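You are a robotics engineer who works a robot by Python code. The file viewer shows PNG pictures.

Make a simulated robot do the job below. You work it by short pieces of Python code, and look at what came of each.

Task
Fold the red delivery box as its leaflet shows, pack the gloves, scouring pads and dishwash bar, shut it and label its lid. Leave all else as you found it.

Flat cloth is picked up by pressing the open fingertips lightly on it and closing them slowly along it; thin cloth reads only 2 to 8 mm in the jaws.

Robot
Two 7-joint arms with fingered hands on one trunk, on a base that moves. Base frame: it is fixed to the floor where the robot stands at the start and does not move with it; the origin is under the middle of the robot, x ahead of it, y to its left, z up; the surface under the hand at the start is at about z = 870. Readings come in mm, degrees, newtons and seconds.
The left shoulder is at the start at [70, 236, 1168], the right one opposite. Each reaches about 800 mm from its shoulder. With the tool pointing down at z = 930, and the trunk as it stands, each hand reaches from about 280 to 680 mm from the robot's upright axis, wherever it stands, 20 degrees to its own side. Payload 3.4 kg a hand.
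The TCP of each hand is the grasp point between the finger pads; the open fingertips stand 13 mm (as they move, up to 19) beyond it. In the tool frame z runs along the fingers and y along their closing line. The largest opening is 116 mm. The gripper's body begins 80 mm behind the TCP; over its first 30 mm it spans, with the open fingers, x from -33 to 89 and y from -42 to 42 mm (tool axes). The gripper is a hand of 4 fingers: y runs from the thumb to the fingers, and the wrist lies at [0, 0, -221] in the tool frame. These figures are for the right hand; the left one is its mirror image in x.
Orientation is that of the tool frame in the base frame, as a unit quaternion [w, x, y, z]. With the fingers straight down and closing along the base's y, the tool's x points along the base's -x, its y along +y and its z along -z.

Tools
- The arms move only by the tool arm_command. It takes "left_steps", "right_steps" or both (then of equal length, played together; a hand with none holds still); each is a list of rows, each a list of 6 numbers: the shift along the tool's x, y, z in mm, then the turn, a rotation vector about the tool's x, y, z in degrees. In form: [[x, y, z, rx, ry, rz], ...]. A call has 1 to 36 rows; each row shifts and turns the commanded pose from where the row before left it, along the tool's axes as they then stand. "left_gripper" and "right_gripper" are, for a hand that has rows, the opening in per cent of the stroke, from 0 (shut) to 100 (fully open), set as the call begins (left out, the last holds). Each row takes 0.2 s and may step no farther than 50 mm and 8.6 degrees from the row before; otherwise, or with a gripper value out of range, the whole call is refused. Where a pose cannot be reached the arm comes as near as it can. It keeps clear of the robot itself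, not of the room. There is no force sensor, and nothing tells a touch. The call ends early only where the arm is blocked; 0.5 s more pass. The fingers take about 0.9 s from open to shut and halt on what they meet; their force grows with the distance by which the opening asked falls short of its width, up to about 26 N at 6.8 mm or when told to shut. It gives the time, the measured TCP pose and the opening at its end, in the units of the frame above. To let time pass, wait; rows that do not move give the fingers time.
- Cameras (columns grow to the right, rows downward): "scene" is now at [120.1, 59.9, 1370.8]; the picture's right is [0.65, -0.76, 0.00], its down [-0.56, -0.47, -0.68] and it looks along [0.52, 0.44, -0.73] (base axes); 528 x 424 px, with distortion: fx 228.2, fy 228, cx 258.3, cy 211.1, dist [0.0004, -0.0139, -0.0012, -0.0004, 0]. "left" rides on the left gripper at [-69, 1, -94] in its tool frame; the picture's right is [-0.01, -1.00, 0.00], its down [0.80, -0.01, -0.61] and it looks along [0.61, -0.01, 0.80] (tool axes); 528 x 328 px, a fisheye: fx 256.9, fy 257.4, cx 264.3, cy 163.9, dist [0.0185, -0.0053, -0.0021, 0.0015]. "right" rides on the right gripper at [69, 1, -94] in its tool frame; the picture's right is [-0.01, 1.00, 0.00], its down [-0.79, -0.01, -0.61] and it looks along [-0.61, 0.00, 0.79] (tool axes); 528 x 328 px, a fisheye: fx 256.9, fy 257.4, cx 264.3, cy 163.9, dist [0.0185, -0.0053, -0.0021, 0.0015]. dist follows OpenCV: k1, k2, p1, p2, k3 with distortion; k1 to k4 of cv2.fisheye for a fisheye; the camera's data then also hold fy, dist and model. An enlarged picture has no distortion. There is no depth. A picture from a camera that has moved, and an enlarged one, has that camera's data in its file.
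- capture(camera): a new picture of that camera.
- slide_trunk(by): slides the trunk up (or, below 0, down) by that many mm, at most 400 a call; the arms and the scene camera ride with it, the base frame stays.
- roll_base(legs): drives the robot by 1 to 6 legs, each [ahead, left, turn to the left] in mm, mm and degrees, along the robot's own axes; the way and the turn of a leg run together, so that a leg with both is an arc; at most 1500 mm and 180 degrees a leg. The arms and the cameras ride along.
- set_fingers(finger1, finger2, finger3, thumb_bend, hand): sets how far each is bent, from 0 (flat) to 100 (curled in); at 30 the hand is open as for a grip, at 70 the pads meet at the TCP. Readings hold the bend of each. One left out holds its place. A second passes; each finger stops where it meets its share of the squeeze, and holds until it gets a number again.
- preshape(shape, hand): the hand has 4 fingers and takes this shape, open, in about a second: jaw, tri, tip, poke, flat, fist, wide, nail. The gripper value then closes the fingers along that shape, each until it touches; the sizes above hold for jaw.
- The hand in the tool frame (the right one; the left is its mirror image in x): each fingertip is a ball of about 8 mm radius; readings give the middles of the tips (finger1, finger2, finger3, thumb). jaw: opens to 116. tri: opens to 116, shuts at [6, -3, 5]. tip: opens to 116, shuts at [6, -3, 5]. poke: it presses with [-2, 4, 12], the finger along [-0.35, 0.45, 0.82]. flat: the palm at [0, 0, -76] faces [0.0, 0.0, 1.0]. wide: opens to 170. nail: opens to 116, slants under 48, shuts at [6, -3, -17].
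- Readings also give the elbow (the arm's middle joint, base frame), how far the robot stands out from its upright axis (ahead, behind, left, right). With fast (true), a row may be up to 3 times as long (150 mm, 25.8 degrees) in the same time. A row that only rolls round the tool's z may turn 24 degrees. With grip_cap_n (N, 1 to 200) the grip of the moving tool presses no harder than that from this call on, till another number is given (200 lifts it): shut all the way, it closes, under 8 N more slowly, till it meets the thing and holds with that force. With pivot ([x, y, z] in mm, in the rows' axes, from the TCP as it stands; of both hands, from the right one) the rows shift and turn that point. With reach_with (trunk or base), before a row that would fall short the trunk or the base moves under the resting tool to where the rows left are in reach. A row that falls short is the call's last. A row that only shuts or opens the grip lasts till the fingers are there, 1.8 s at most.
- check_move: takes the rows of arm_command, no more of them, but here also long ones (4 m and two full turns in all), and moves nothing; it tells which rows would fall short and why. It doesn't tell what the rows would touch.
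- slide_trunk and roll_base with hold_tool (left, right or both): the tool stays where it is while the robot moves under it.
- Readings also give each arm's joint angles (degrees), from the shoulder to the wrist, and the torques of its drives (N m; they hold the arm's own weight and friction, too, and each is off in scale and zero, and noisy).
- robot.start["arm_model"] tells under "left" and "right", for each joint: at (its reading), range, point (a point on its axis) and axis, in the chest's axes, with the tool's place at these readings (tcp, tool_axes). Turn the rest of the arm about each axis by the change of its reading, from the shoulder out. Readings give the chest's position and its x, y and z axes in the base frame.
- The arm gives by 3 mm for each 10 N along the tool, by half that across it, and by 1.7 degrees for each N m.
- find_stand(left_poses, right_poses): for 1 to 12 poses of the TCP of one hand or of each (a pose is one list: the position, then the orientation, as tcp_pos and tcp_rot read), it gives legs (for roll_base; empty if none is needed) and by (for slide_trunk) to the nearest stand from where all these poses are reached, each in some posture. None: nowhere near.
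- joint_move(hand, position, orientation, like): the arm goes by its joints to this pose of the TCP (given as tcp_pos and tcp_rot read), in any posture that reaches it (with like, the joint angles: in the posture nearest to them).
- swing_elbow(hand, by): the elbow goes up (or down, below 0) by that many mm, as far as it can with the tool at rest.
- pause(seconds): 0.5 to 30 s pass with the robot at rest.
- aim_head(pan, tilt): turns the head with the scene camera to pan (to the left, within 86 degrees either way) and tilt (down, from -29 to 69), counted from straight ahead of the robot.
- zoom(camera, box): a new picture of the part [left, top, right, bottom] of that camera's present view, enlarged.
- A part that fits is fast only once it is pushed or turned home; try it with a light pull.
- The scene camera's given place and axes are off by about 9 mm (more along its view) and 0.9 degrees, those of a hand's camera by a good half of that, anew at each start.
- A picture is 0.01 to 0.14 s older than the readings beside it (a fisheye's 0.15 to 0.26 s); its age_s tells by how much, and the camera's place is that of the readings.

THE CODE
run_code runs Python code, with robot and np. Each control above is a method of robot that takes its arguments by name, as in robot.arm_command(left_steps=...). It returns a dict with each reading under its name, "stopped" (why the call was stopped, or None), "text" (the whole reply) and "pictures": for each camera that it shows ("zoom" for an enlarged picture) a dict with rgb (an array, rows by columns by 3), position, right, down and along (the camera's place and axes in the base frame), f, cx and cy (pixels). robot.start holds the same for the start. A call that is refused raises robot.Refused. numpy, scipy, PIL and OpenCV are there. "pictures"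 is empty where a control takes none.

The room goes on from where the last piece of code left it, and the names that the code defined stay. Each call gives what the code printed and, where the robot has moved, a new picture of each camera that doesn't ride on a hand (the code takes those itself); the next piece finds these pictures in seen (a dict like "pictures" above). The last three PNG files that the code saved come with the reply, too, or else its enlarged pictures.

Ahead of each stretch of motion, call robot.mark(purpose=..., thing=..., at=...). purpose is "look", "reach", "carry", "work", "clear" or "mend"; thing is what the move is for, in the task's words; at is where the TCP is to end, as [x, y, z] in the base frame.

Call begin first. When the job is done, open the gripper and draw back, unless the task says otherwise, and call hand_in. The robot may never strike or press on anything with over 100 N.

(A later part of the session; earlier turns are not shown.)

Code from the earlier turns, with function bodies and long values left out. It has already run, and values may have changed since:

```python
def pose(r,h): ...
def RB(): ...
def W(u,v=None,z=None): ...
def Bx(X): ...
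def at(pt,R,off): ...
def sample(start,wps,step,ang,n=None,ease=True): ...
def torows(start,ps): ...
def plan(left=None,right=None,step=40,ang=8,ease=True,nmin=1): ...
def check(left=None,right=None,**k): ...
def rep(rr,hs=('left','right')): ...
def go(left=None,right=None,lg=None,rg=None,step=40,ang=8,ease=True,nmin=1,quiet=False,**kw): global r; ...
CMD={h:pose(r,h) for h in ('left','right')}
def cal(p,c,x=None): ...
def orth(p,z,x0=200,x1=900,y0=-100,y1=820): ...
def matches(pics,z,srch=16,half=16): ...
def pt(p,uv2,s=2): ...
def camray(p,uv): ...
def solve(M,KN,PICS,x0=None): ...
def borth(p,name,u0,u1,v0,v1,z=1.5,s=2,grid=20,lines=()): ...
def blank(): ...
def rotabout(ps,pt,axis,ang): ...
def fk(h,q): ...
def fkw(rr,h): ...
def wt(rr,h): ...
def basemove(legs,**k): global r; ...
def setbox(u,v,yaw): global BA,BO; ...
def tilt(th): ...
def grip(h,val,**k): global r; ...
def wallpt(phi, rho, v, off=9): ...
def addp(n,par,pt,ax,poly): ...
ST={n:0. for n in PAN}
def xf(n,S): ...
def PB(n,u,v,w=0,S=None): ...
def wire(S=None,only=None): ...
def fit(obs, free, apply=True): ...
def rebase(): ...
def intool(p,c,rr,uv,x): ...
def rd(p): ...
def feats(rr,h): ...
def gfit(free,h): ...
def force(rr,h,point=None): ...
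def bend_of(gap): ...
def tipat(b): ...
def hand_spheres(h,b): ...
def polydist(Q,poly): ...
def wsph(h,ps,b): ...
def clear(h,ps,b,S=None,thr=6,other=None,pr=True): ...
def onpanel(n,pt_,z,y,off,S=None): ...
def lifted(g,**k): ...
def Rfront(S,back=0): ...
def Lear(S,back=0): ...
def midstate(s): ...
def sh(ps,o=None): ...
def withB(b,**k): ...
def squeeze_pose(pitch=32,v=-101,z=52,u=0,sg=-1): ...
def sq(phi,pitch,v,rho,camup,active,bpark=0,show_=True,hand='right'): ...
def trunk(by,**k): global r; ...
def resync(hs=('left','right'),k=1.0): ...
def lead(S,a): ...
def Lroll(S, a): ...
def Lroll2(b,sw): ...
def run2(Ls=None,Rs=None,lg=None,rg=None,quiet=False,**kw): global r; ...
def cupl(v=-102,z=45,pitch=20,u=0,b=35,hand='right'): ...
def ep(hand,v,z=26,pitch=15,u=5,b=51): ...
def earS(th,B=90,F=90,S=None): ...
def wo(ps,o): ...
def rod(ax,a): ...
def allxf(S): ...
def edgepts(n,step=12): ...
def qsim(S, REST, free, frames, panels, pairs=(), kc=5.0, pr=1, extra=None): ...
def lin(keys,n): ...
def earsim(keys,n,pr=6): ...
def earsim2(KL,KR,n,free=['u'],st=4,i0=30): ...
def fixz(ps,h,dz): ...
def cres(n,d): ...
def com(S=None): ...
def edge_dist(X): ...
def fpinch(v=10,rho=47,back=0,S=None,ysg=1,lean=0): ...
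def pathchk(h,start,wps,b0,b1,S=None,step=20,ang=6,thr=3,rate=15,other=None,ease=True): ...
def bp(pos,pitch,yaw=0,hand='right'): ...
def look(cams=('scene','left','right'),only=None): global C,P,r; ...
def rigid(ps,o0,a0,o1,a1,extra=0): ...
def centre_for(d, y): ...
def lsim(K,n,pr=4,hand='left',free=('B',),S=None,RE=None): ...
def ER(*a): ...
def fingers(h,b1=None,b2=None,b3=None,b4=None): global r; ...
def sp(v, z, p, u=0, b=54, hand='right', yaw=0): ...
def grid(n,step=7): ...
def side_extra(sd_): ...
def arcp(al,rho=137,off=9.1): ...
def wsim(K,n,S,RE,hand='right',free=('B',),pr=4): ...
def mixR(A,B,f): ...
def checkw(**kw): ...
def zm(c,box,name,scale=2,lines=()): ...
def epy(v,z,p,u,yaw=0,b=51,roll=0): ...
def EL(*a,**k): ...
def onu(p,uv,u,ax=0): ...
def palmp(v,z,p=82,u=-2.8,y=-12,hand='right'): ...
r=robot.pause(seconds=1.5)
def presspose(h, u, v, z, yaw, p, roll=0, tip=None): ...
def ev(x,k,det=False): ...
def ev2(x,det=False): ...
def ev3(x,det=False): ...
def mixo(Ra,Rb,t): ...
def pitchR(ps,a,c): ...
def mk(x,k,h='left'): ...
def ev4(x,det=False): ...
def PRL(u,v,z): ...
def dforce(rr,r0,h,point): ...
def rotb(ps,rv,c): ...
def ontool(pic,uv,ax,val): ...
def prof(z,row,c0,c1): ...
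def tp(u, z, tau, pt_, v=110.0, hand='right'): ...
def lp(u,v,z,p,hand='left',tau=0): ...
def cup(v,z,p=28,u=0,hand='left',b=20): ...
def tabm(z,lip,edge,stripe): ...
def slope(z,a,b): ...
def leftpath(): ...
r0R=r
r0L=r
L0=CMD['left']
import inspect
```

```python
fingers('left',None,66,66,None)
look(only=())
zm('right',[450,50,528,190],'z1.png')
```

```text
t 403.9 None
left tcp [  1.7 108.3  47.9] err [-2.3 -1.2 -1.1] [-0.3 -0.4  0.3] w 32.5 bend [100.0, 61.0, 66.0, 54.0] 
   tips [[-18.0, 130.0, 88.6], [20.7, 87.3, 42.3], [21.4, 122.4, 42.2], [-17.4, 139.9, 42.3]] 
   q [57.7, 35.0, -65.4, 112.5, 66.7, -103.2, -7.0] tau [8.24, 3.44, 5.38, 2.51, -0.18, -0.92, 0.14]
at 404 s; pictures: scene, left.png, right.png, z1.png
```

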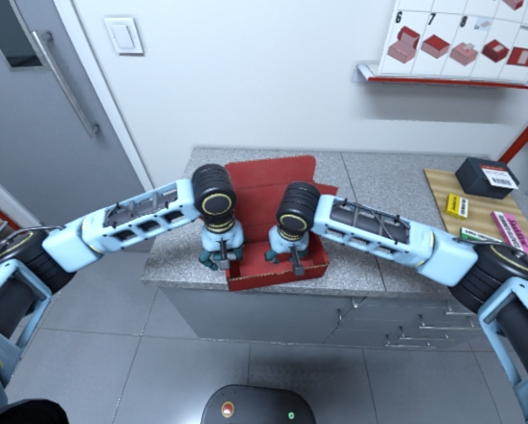

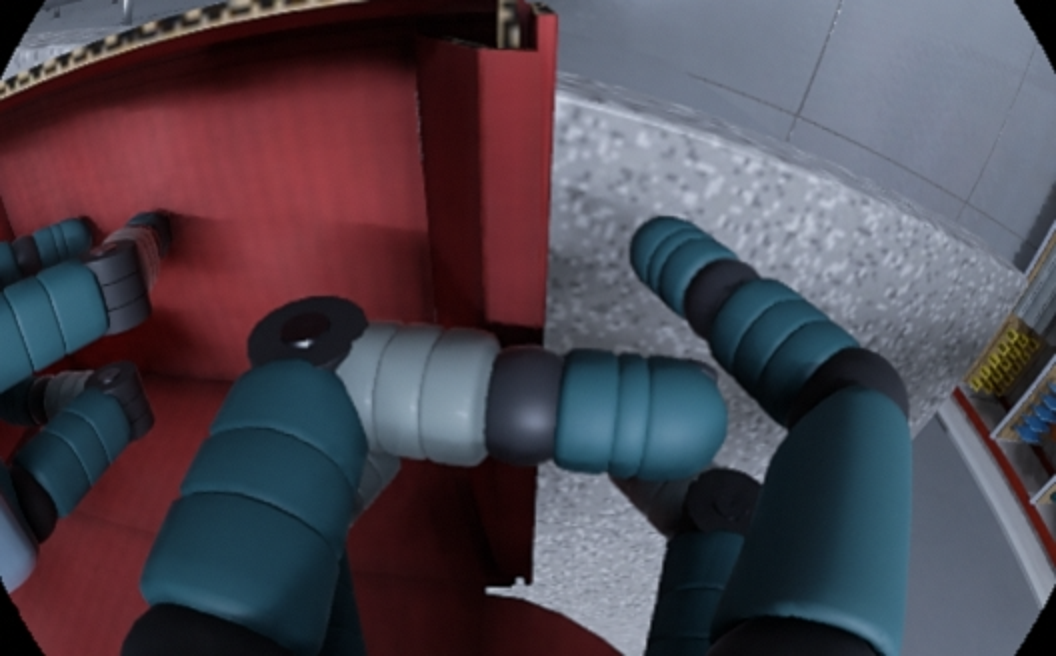

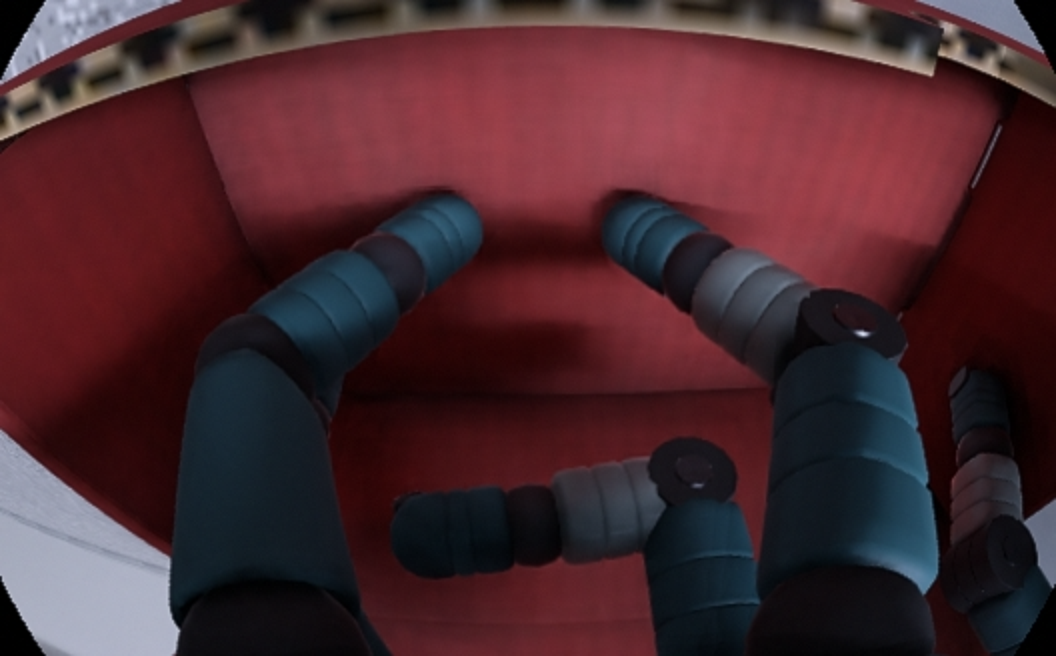

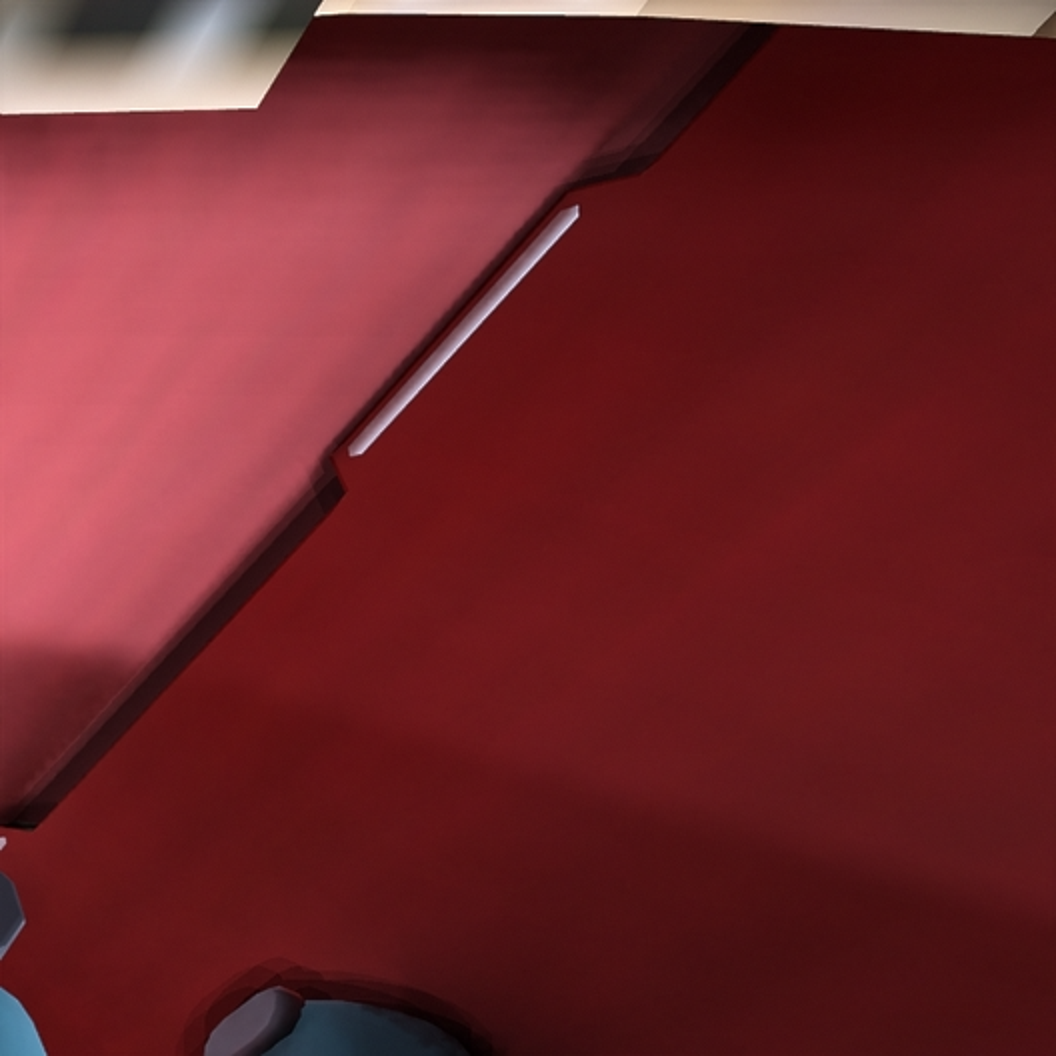

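```python
fingers('left',None,70,None,None)
look(only=())
zm('right',[450,50,528,190],'z1.png')
```

```text
t 404.8 None
left tcp [  1.7 108.3  48.5] err [-2.3 -1.2 -0.5] [-0.3 -0.5  0.3] w 32.5 bend [100.0, 61.0, 66.0, 54.0] 
   tips [[-18.1, 130.0, 89.2], [21.1, 87.6, 41.7], [21.5, 122.4, 42.8], [-17.3, 139.9, 42.8]] 
   q [57.7, 35.0, -65.4, 112.6, 66.7, -103.2, -7.0] tau [8.26, 3.98, 4.87, 2.31, -0.14, -0.87, 0.12]
at 405 s; pictures: scene, left.png, right.png, z1.png
```

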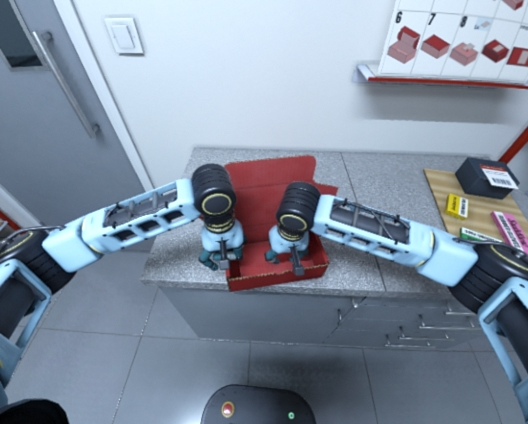

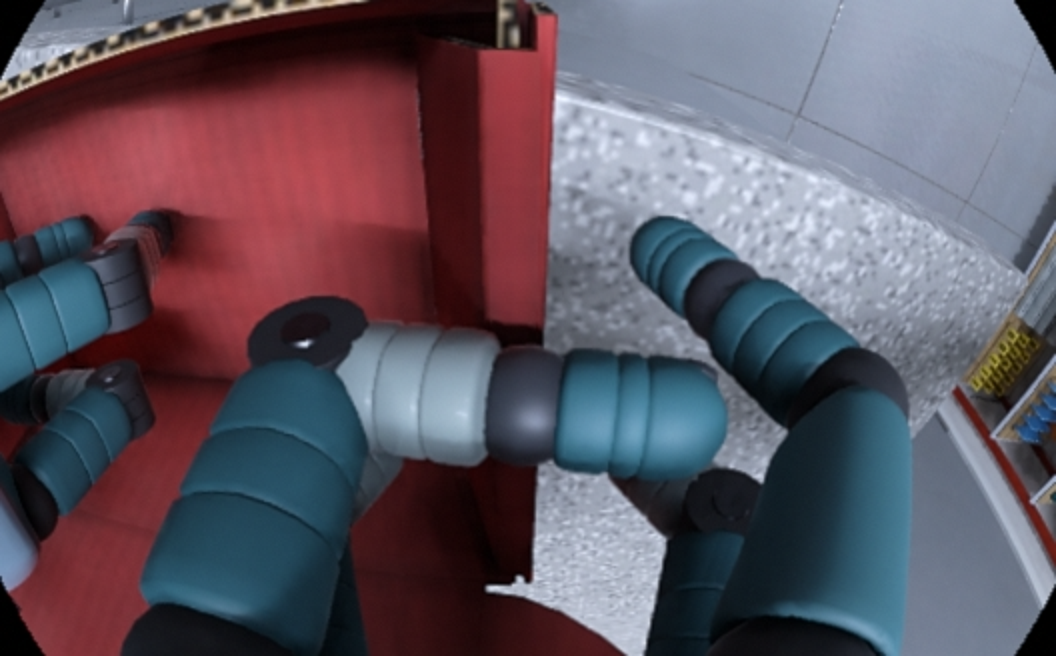

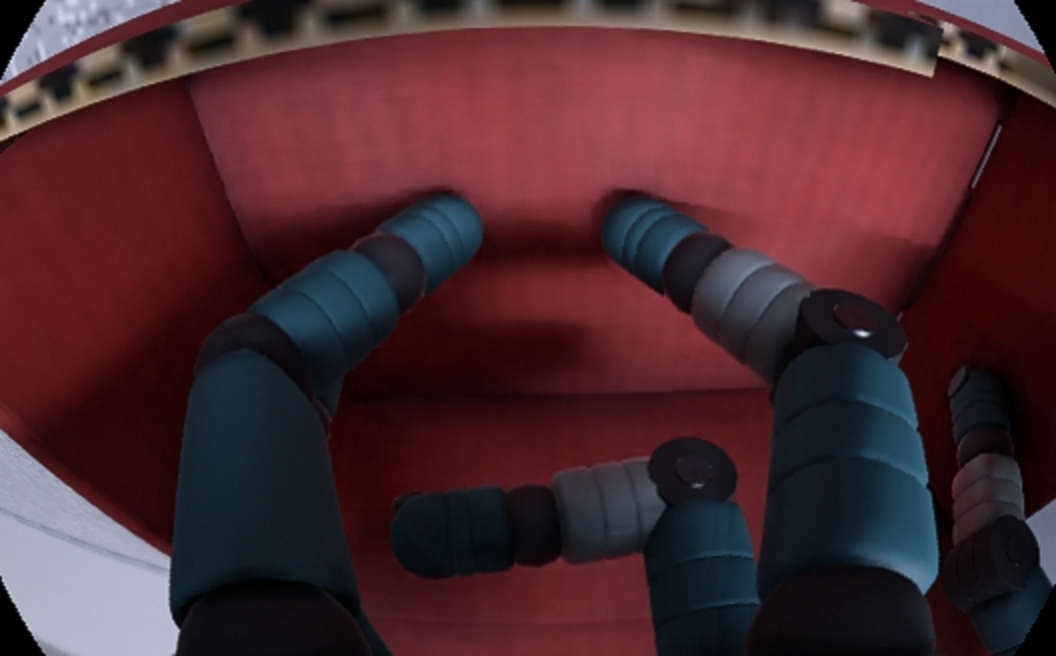

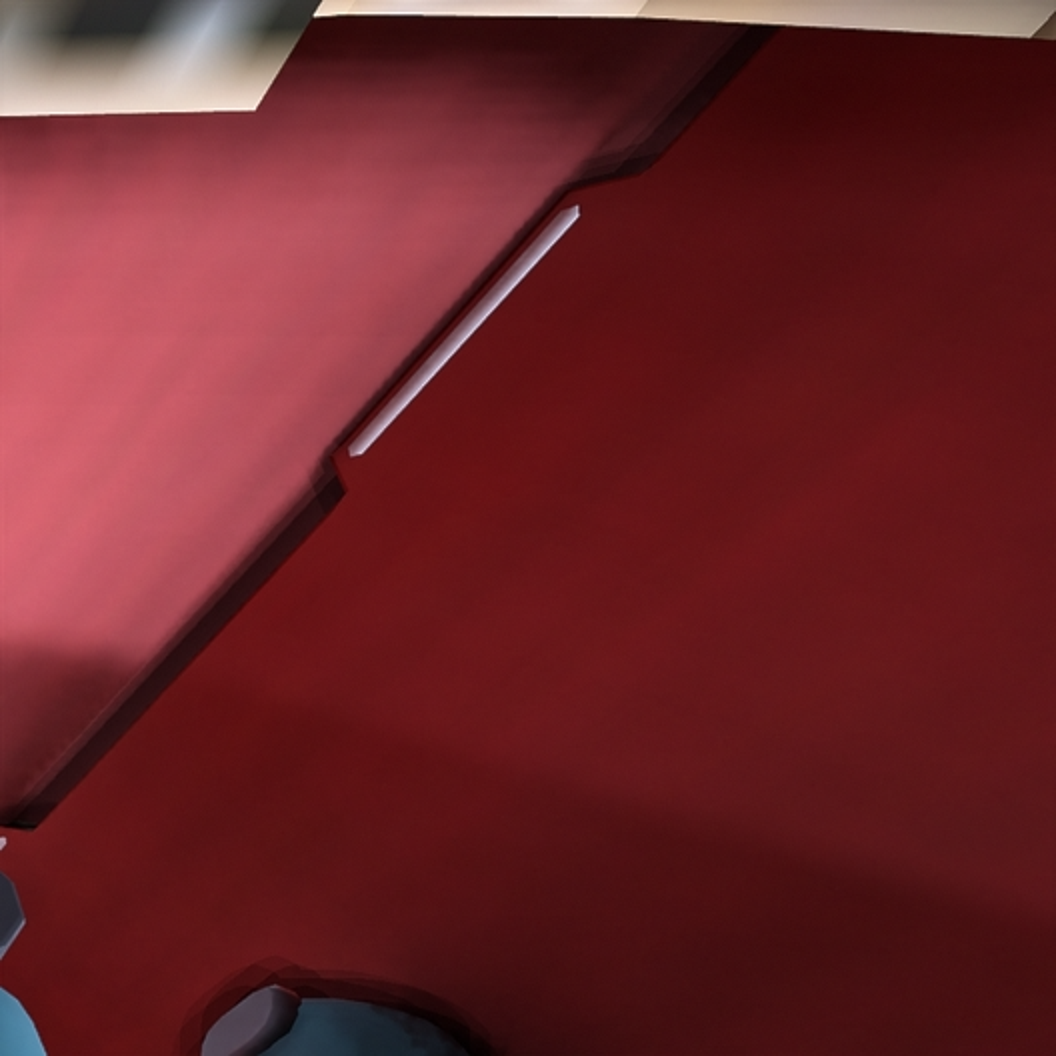

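```python
zr=zm('right',[450,50,528,190],'z1.png')
for uv in [(567,192),(330,455)]: print('tab',onu(zr,uv,2.3,2))
zl=zm('left',[190,0,300,110],'z2.png')
print(r['text'])
```

```text
tab [-42.19688593  87.2626815    2.3       ]
tab [-20.82110635  87.04731829   2.3       ]
clock: 404.8
left_tcp_pos: [288.7, 542.0, 919.5]
left_tcp_rot: [0.002, 0.985, 0.171, 0.005]
left_width: 32.5
left_shape: fingers
left_bend: [100.0, 61.0, 66.0, 54.0]
left_fingertips: [[-19.3, -21.6, -41.0], [19.2, 20.8, 7.1], [19.8, -14.0, 5.8], [-18.9, -31.7, 5.3]]
left_joint angles: [57.7, 35.0, -65.4, 112.6, 66.7, -103.2, -7.0]
left_joint torques: [8.26, 3.98, 4.87, 2.31, -0.14, -0.87, 0.12]
left_elbow: [123.7, 799.5, 1080.7]
right_tcp_pos: [343.3, 410.3, 890.1]
right_tcp_rot: [0.094, -0.168, 0.981, 0.013]
right_width: 25.5
right_shape: fingers
right_bend: [61.0, 100.0, 35.0, 63.0]
right_fingertips: [[19.2, 20.1, 4.1], [-19.2, -20.3, -41.7], [-20.0, -59.3, 5.0], [20.3, -20.5, 5.2]]
right_joint angles: [64.2, 25.0, -77.9, 103.1, 57.8, -90.6, -29.7]
right_joint torques: [3.64, 2.96, 0.36, -1.03, 0.19, -0.73, 0.11]
right_elbow: [225.9, 104.5, 1089.8]
trunk travel left (down, up): [-705.0, 235.0]
robot x, y, heading: [-112.9, 397.1, 5.9]
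stands out: [498.0, 263.0, 441.0, 388.0]
chest position: [-111.8, 398.0, 1198.3]
chest axes: [[0.995, 0.0996, -0.0011], [-0.0996, 0.995, 0.0003], [0.0012, -0.0002, 1.0]]
head pan, tilt: [5.0, 47.9]
at 405 s; pictures: z1.png, z2.png
```

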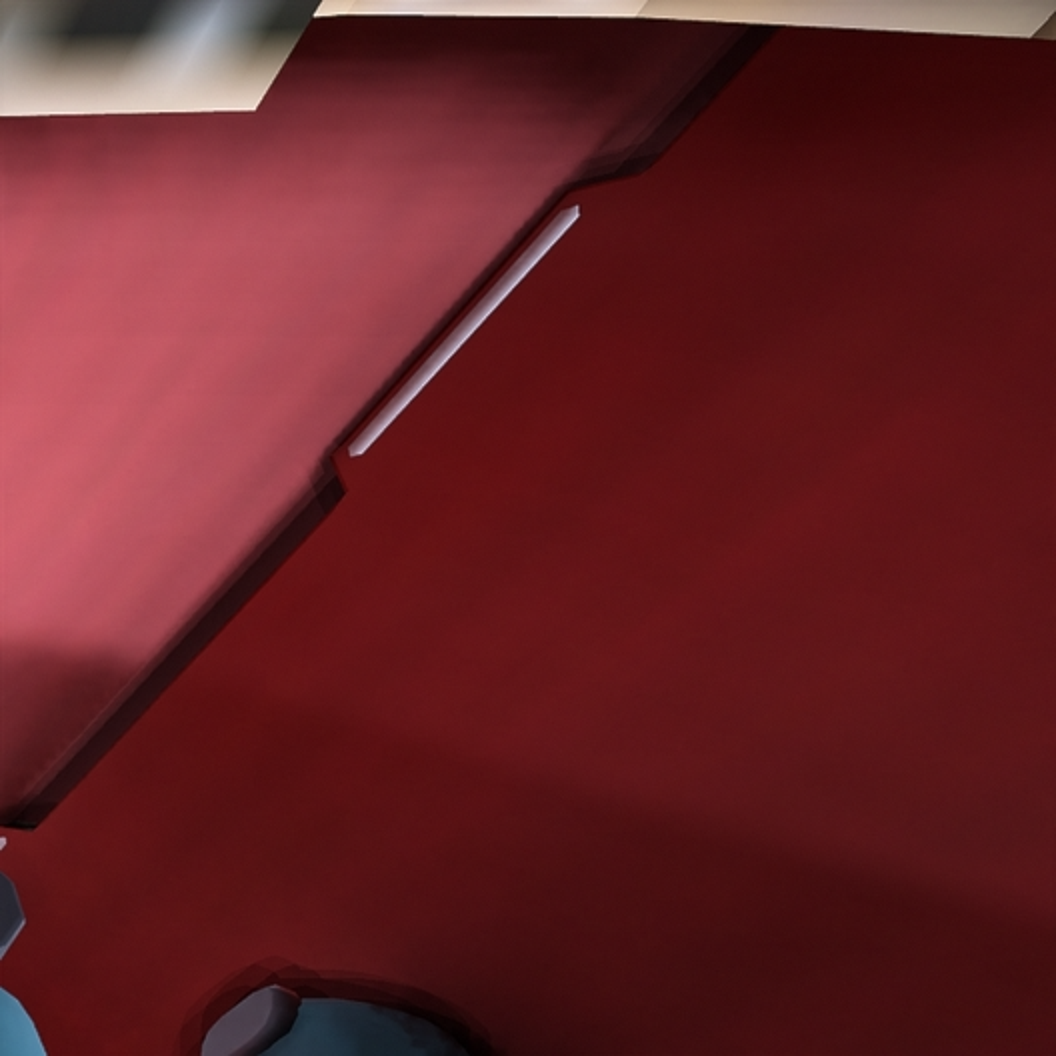

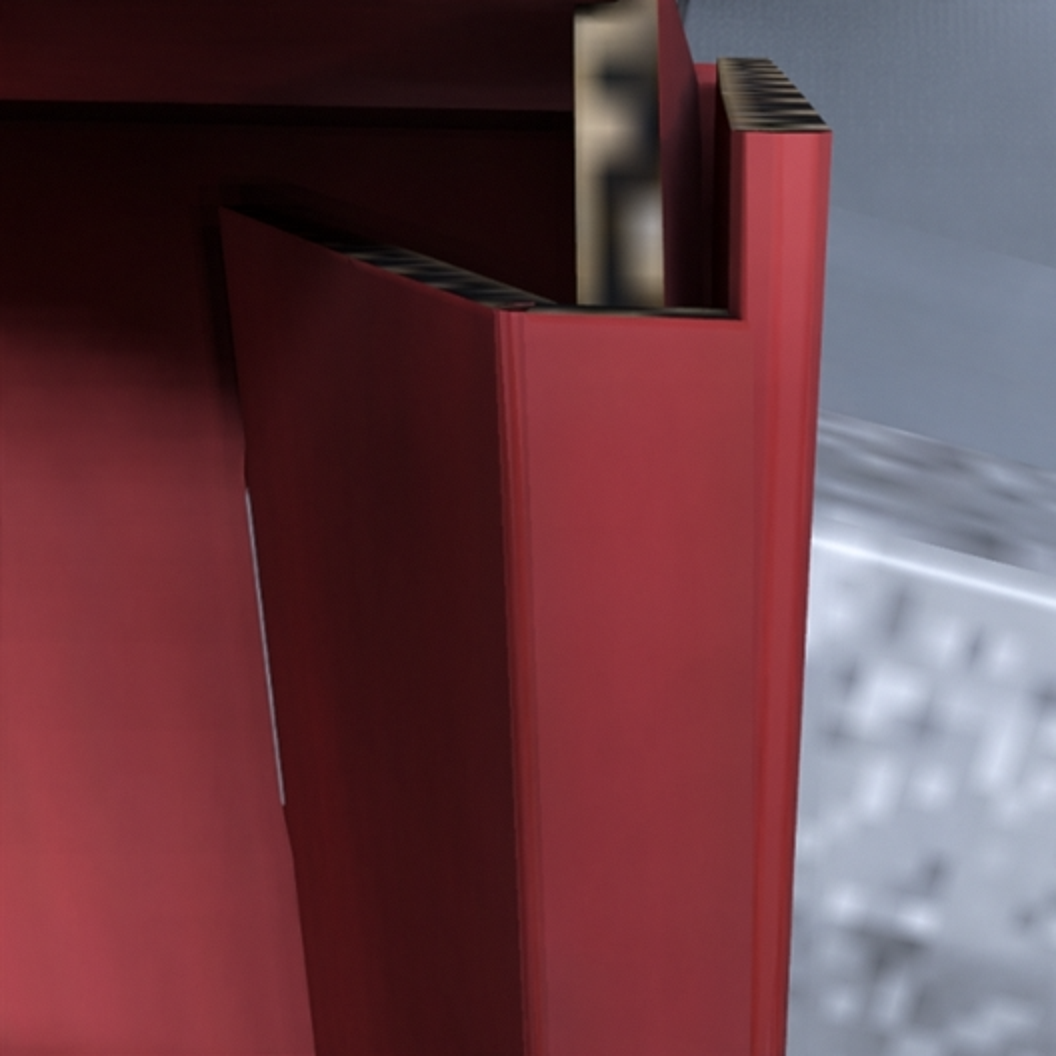

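```python
rA=r
go(left=[wo(CMD['left'],RB()@np.array([0,9,1.5]))],step=3)
print(dforce(r,rA,'left',[19,20,5]))
look(only=())
zr=zm('right',[450,50,528,190],'z1.png')
```

```text
t 406.1 rows 4
left tcp [ -0.2 114.8  49.9] err [-4.2 -3.7 -0.6] [-0.6 -0.6  0.2] w 32.5 bend [100.0, 56.0, 66.0, 54.0] 
   tips [[-20.0, 136.7, 90.5], [19.0, 87.0, 41.2], [19.6, 128.8, 44.2], [-19.1, 146.4, 44.1]] 
   q [57.4, 36.7, -64.8, 113.9, 67.3, -103.1, -7.6] tau [7.23, 6.67, 4.64, 1.68, -0.11, -1.68, 0.24]
[-0.3  3.7 -0.8]
at 406 s; pictures: scene, left.png, right.png, z1.png
```

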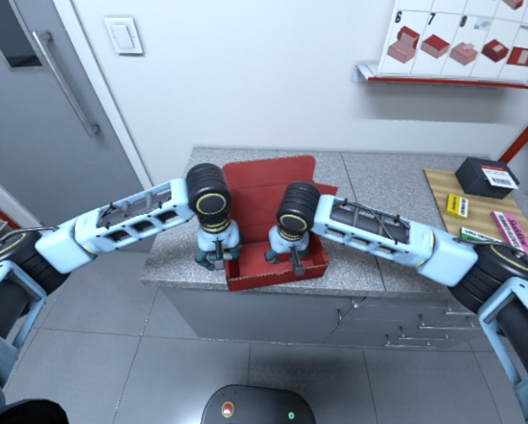

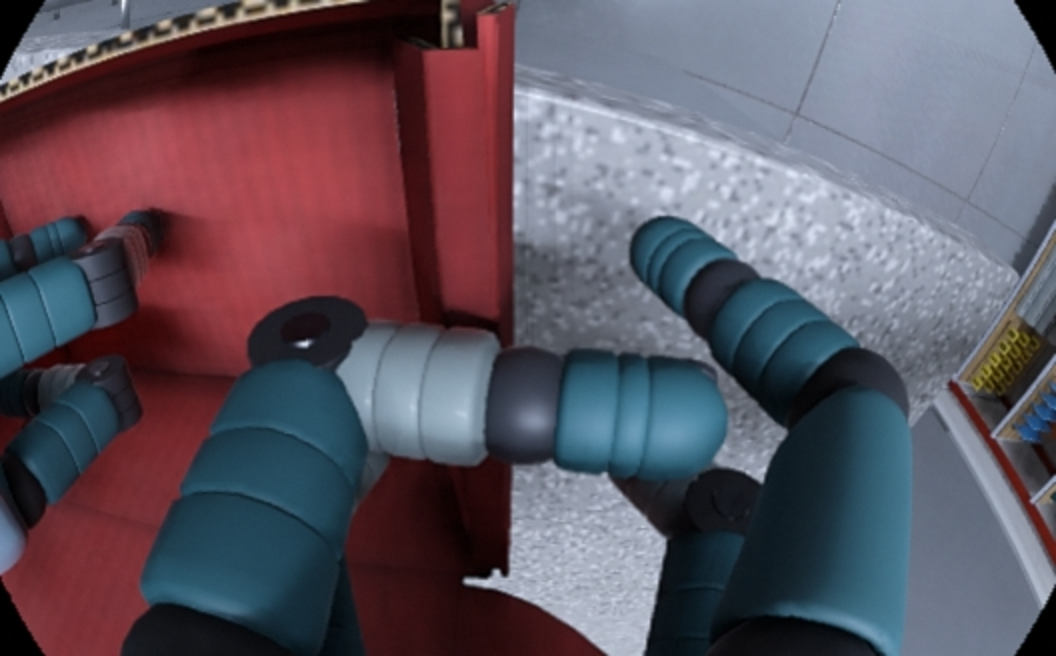

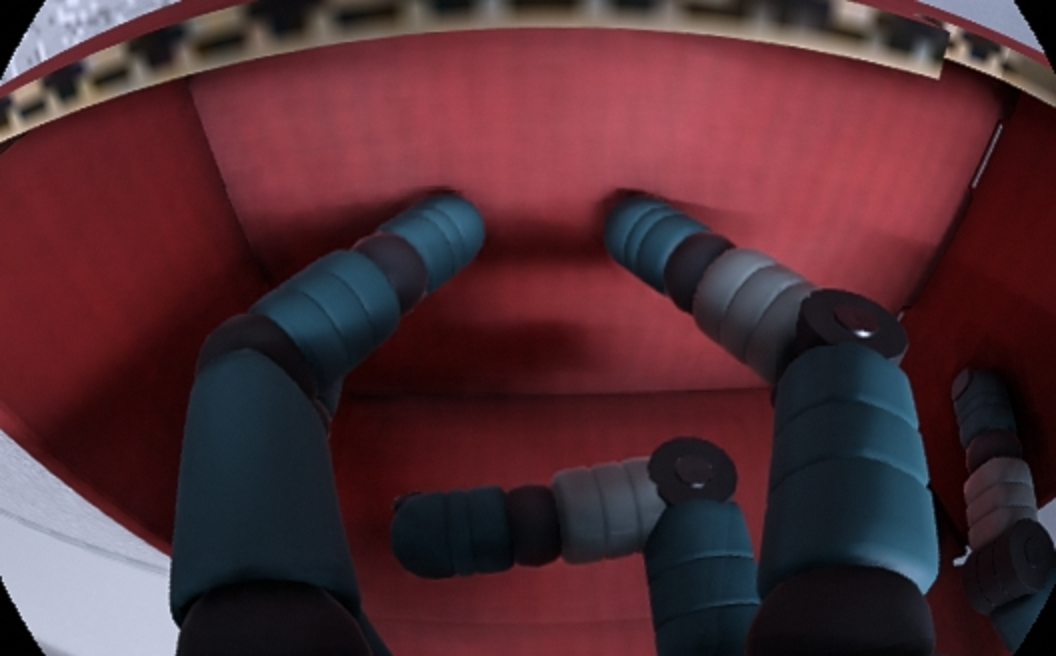

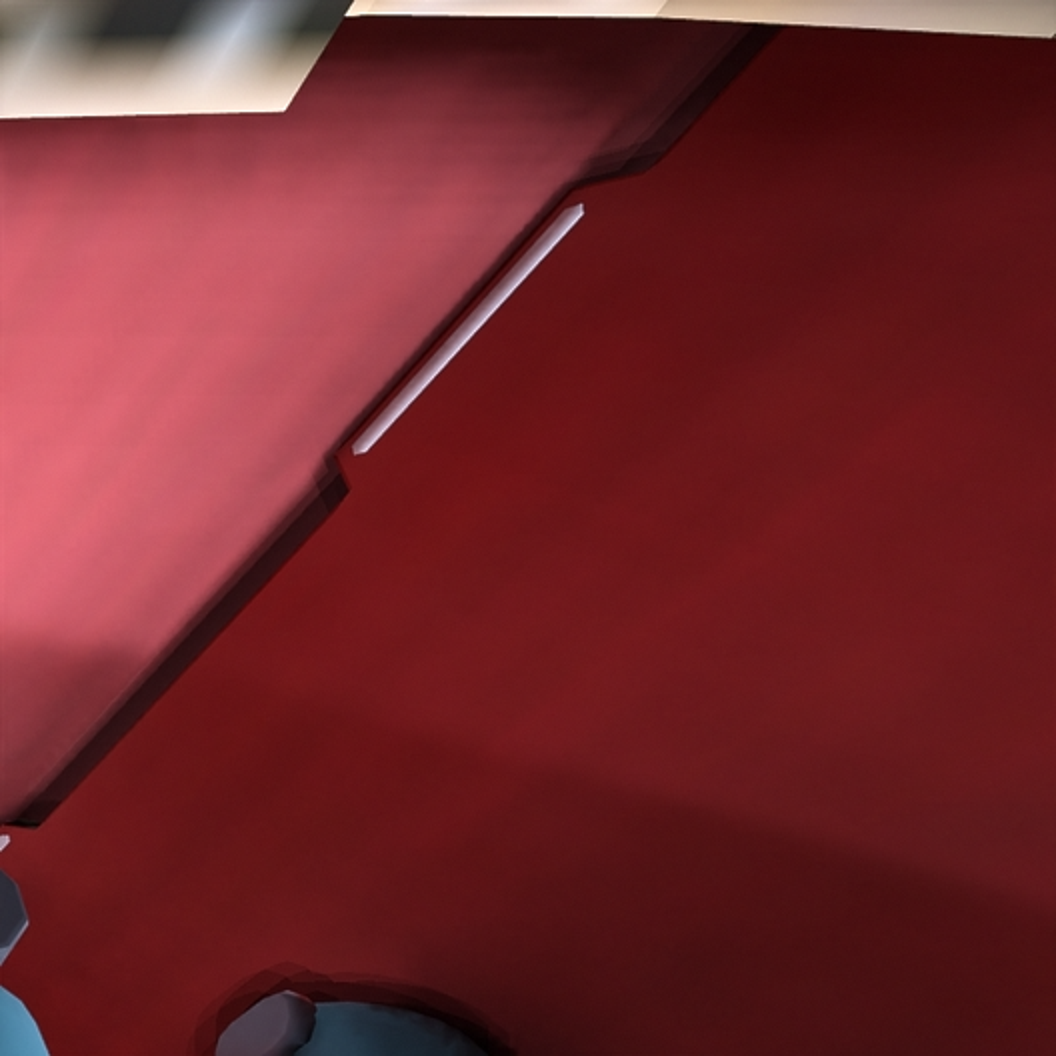

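```python
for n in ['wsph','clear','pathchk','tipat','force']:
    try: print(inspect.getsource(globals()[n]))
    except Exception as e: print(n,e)
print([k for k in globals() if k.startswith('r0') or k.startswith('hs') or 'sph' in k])
print(dforce(r,r0R,'right',[19,0,5]))
```

```text
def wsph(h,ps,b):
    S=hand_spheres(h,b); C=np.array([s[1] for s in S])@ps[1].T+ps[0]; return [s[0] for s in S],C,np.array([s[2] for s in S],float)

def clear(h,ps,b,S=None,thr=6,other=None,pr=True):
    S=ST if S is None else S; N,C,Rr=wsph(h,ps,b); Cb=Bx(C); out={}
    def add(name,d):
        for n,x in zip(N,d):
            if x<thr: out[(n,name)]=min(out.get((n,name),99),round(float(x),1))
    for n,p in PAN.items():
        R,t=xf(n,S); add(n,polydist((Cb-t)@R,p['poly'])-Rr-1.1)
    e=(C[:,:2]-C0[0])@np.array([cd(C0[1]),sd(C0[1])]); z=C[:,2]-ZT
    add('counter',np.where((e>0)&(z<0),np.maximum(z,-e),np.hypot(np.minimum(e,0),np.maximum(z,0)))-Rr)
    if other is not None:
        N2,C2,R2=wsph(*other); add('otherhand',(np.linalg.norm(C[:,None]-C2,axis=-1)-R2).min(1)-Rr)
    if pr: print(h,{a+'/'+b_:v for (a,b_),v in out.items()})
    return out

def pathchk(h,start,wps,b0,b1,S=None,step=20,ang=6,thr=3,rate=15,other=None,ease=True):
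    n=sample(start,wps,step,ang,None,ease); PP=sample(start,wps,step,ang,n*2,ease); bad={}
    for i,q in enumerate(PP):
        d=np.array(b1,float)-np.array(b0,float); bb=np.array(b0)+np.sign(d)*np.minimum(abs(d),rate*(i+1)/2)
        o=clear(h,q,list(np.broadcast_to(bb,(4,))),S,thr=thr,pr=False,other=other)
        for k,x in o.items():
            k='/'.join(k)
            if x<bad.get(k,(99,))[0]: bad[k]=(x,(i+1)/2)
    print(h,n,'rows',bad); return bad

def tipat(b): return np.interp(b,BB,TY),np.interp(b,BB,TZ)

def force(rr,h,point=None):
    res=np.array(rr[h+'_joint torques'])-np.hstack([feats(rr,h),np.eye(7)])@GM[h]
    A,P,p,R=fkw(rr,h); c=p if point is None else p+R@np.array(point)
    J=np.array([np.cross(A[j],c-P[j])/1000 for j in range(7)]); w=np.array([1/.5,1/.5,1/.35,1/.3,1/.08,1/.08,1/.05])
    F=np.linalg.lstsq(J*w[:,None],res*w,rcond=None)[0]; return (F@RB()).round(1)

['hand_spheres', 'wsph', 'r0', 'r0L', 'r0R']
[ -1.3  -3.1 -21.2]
at 406 s; pictures: none, as the robot has not moved
```

```python
print('left force vs r0L',dforce(r,r0L,'left',[19,28,5]), Bx(pose(r0L,'left')[0]))
ST.update(sL=90,iL=75)
RL=CMD['left'][1]
oth=('right',pose(r,'right'),[61,88,35,63])
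for v in (73,80):
    clear('left',(W(0,v,50),RL),[70,70,38,38],S=dict(ST,iL=-40),other=oth,thr=12)
for u in (-62,-66):
    clear('left',(W(u,110,24),RL),[88,62,60,54],other=oth,thr=8)
```

```text
left force vs r0L [3.1 7.5 6.4] [-53.37413882 251.13419325 -42.8       ]
left {'tip4/eFL': 8.3, 'fin4/eFL': 6.2, 'tip3/eBL': 8.3, 'fin3/eBL': 6.2, 'tip3/oL': 5.3, 'fin3/oL': 2.6, 'tip4/oL': 5.3, 'fin4/oL': 2.6, 'fin3/sL': 2.6, 'fin4/sL': 2.6, 'prox1/iL': -3.9, 'prox2/iL': -3.9, 'fin3/iL': 9.1, 'fin4/iL': 9.1, 'body/iL': 5.9, 'wrist/otherhand': 3.4}
left {'fin3/oL': 9.6, 'fin4/oL': 9.6, 'fin3/sL': 9.6, 'fin4/sL': 9.6, 'prox1/iL': -8.7, 'prox2/iL': -8.7, 'body/iL': 3.7, 'wrist/otherhand': 9.8}
left {'fin1/F': 1.1, 'prox1/F': 1.1, 'fin1/eFL': 4.3, 'fin1/oL': 6.6, 'tip2/iL': -7.8, 'fin2/iL': -3.6}
left {'fin1/F': 5.1, 'prox1/F': 5.1, 'fin2/F': 7.6, 'tip2/iL': -7.8, 'fin2/iL': -3.6}
at 406 s; pictures: none, as the robot has not moved
```

```python
robot.mark(purpose='work',thing='left inner wall of the red box',at=W(0,107,21).tolist())
fingers('left',None,70,36,36)
go(left=[(W(3,76,53),RL)],step=14)
fingers('left',68,68,None,None)
look(only=())
```

```text
t 407.5 None
left tcp [ -0.3 115.8  51.4] err [-4.3 -2.7  0.9] [-0.4 -0.5  0.2] w 43.8 bend [100.0, 56.0, 37.0, 35.0] 
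   tips [[-20.1, 137.6, 92.1], [18.8, 88.0, 42.6], [18.6, 170.7, 46.3], [-19.1, 172.9, 45.2]] 
   q [57.4, 36.9, -64.7, 114.1, 67.4, -103.2, -7.5] tau [7.57, 5.54, 3.99, 1.51, -0.22, -1.29, 0.22]
t 409.7 rows 4
left tcp [-0.6 76.9 51.6] err [-3.6  0.9 -1.4] [-0.2 -0.5  0.6] w 43.8 bend [100.0, 73.0, 36.0, 35.0] 
   tips [[-20.5, 98.4, 92.3], [18.4, 74.0, 49.3], [18.1, 134.7, 46.5], [-19.7, 133.9, 45.6]] 
   q [63.2, 29.8, -70.6, 108.0, 68.8, -101.4, -3.9] tau [7.91, 1.46, 5.24, 2.71, 0.06, -0.3, 0.04]
t 411.0 None
left tcp [-0.7 77.1 51.5] err [-3.7  1.1 -1.5] [-0.2 -0.5  0.6] w 40.1 bend [81.0, 65.0, 36.0, 35.0] 
   tips [[-19.8, 81.8, 64.3], [19.2, 62.3, 45.4], [18.0, 135.0, 46.4], [-19.8, 134.1, 45.5]] 
   q [63.2, 29.8, -70.6, 108.0, 68.8, -101.4, -3.9] tau [8.5, 1.0, 5.22, 2.71, 0.02, -0.29, 0.04]
at 411 s; pictures: scene, scene.png, left.png, right.png
```

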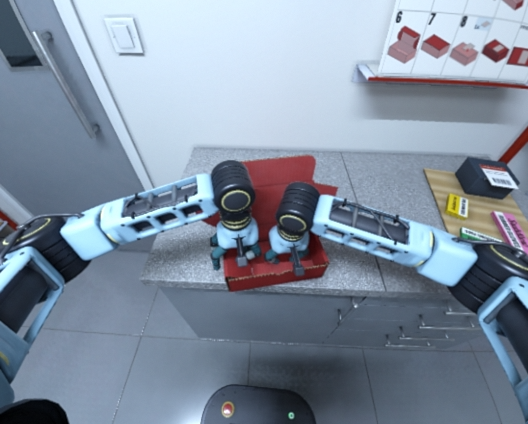

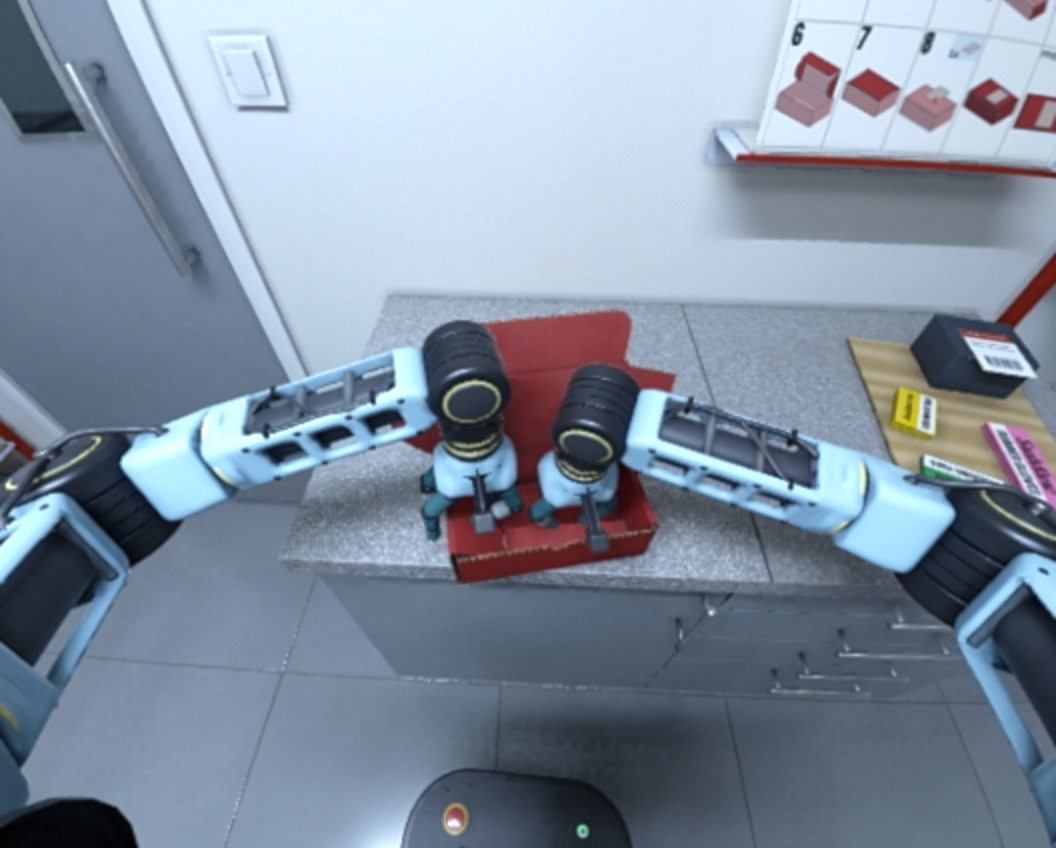

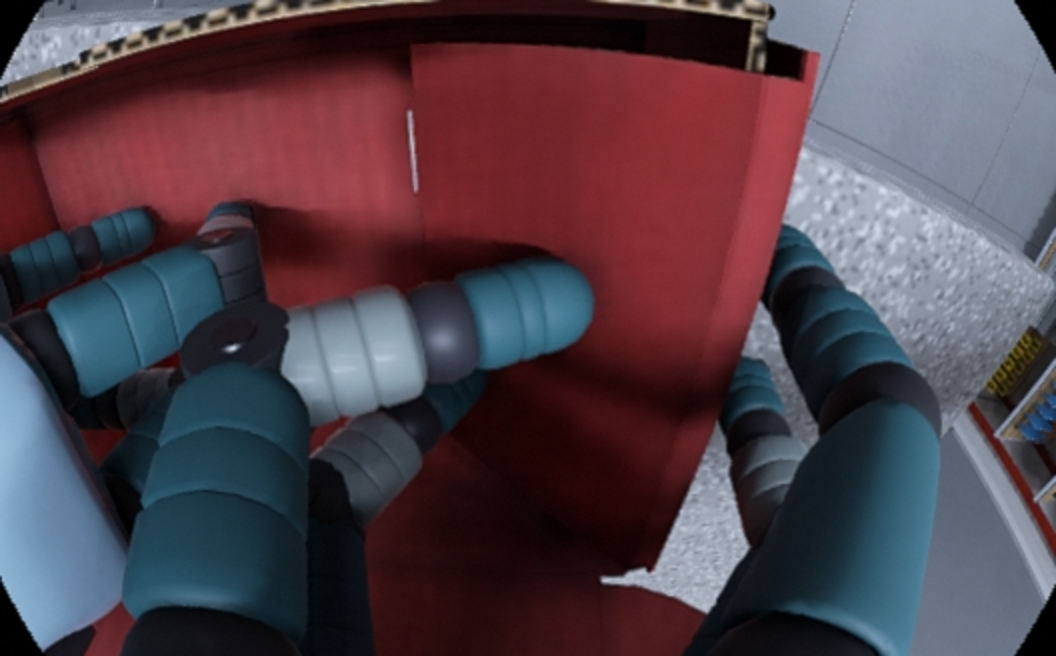

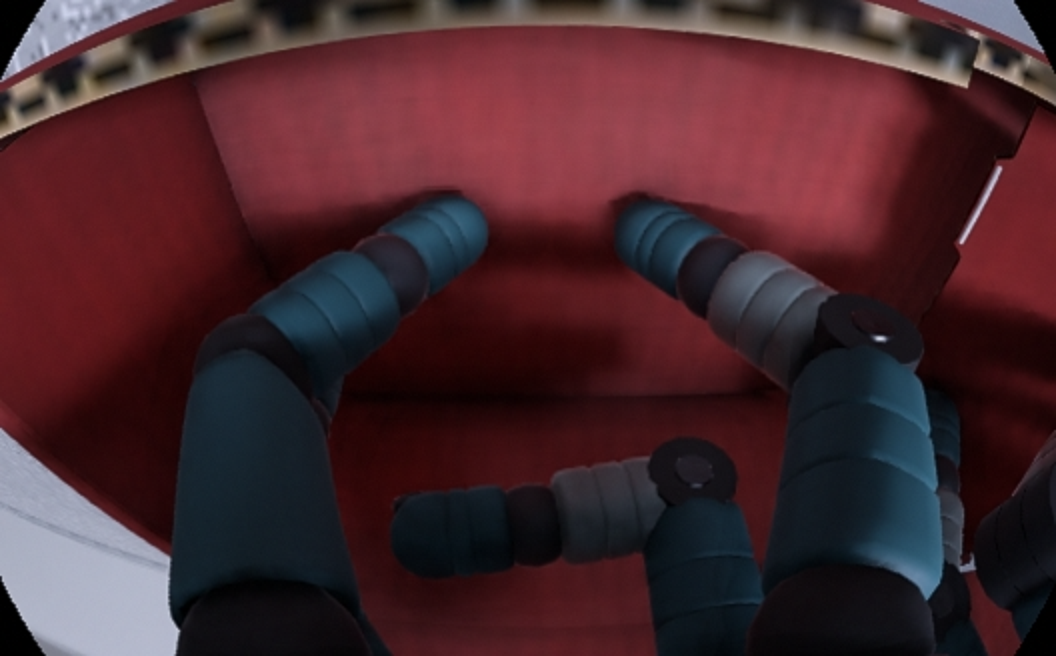

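```python
look(only=['base','F','oL','oR','B'])
rep(r); print(dforce(r,r0R,'right',[19,0,5]))
```

```text
left tcp [-0.7 77.1 51.5] err [-3.7  1.1 -1.5] [-0.2 -0.5  0.6] w 40.1 bend [81.0, 65.0, 36.0, 35.0] 
   tips [[-19.8, 81.8, 64.3], [19.2, 62.3, 45.4], [18.0, 135.0, 46.4], [-19.8, 134.1, 45.5]] 
   q [63.2, 29.8, -70.6, 108.0, 68.8, -101.4, -3.9] tau [8.5, 1.0, 5.22, 2.71, 0.02, -0.29, 0.04]
right tcp [  9.6 -35.6  18.9] err [ 0.1 -3.6  2.8] [-1.   1.2  0.2] w 26.6 bend [60.0, 100.0, 35.0, 62.0] 
   tips [[-8.8, -12.0, 11.5], [20.8, -55.0, 63.8], [30.4, -94.8, 18.8], [-9.4, -54.3, 11.5]] 
   q [64.3, 24.9, -78.2, 103.1, 57.5, -90.9, -29.8] tau [3.97, 1.15, 1.42, 0.15, 0.69, 0.19, 0.28]
[ -1.3   2.1 -19. ]
at 411 s; pictures: scene.png, left.png, right.png
```

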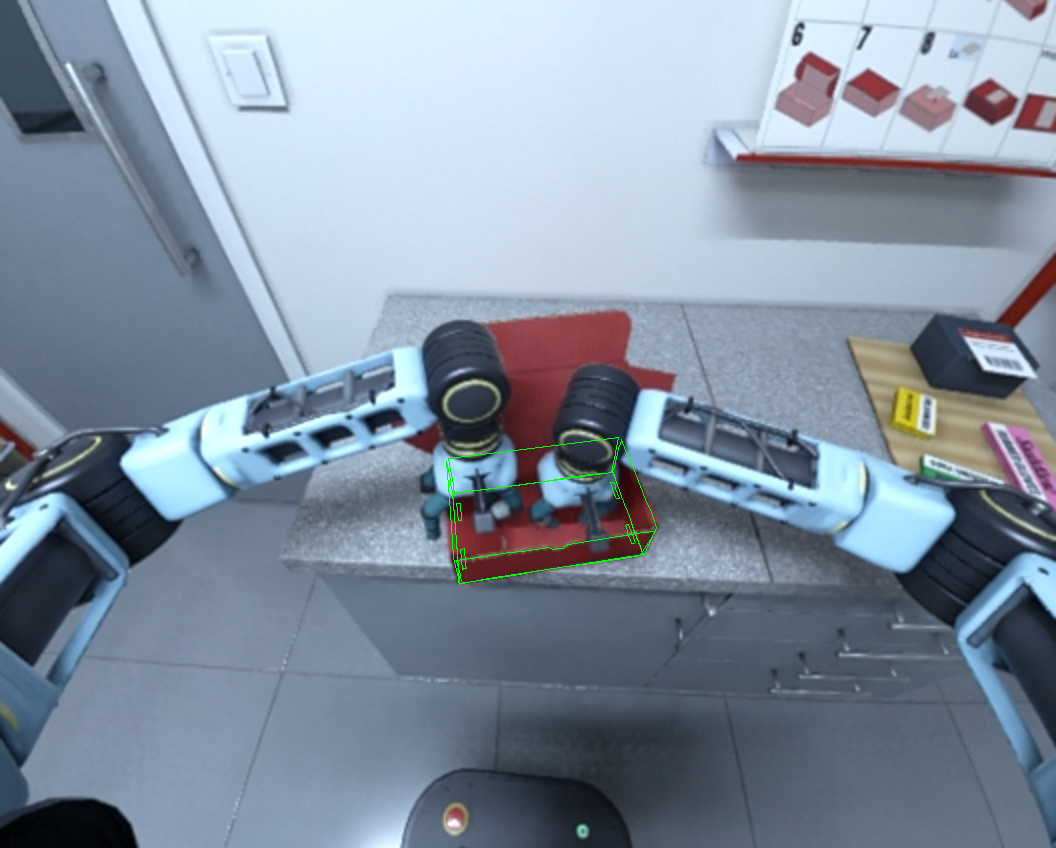

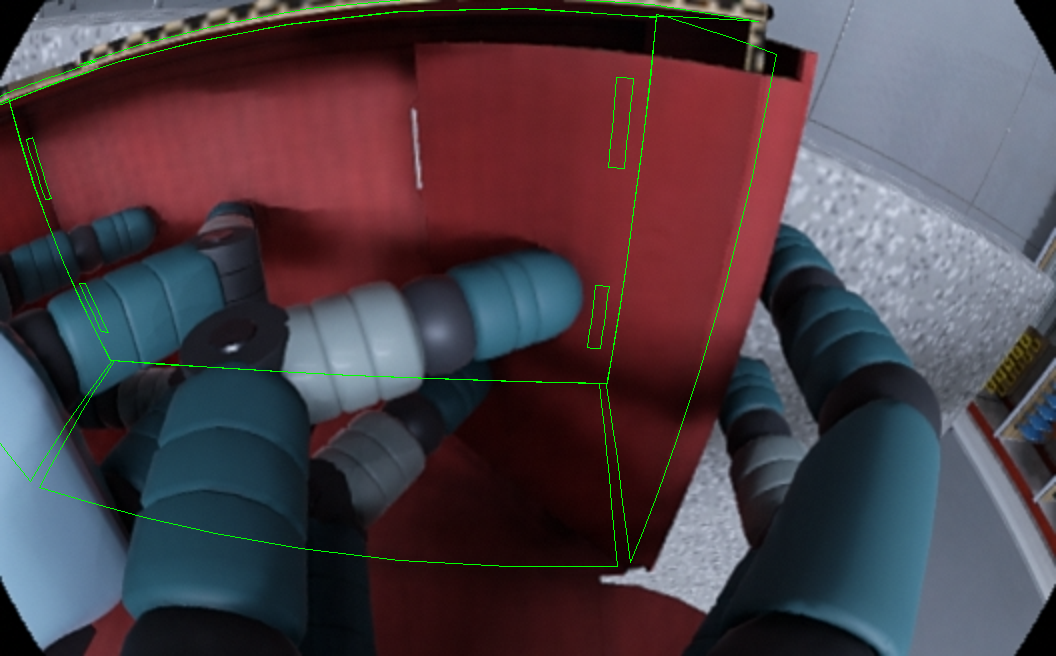

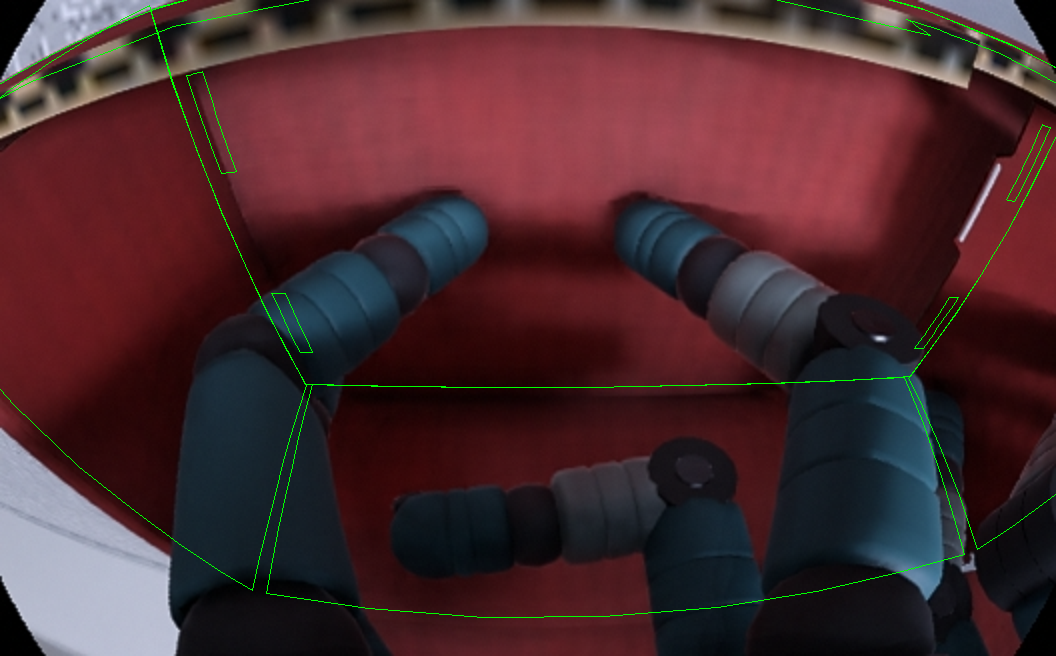

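```python
go(left=[(W(3,80,42),RL),(W(3,87,31),RL),(W(3,97,25),RL),(W(3,103,23.5),RL)],step=7)
print(dforce(r,r0L,'left',[0,11,5]),dforce(r,r0R,'right',[19,0,5]))
look(only=())
zr=zm('right',[450,50,528,190],'z1.png')
```

```text
t 413.5 rows 8
left tcp [-0.6 99.7 26.1] err [-3.6 -3.3  2.6] [-0.8 -0.7  0.3] w 56.1 bend [66.0, 64.0, 36.0, 35.0] 
   tips [[-19.7, 85.6, 21.7], [18.5, 84.6, 18.2], [18.3, 157.4, 20.4], [-19.5, 156.7, 19.5]] 
   q [59.7, 35.3, -71.5, 111.0, 66.4, -97.5, -6.1] tau [4.89, 8.2, 0.8, 0.04, -0.14, -1.93, 0.01]
[ 4.2  7.8 -3.3] [ -0.7  -2.9 -17.8]
at 414 s; pictures: scene, left.png, right.png, z1.png
```

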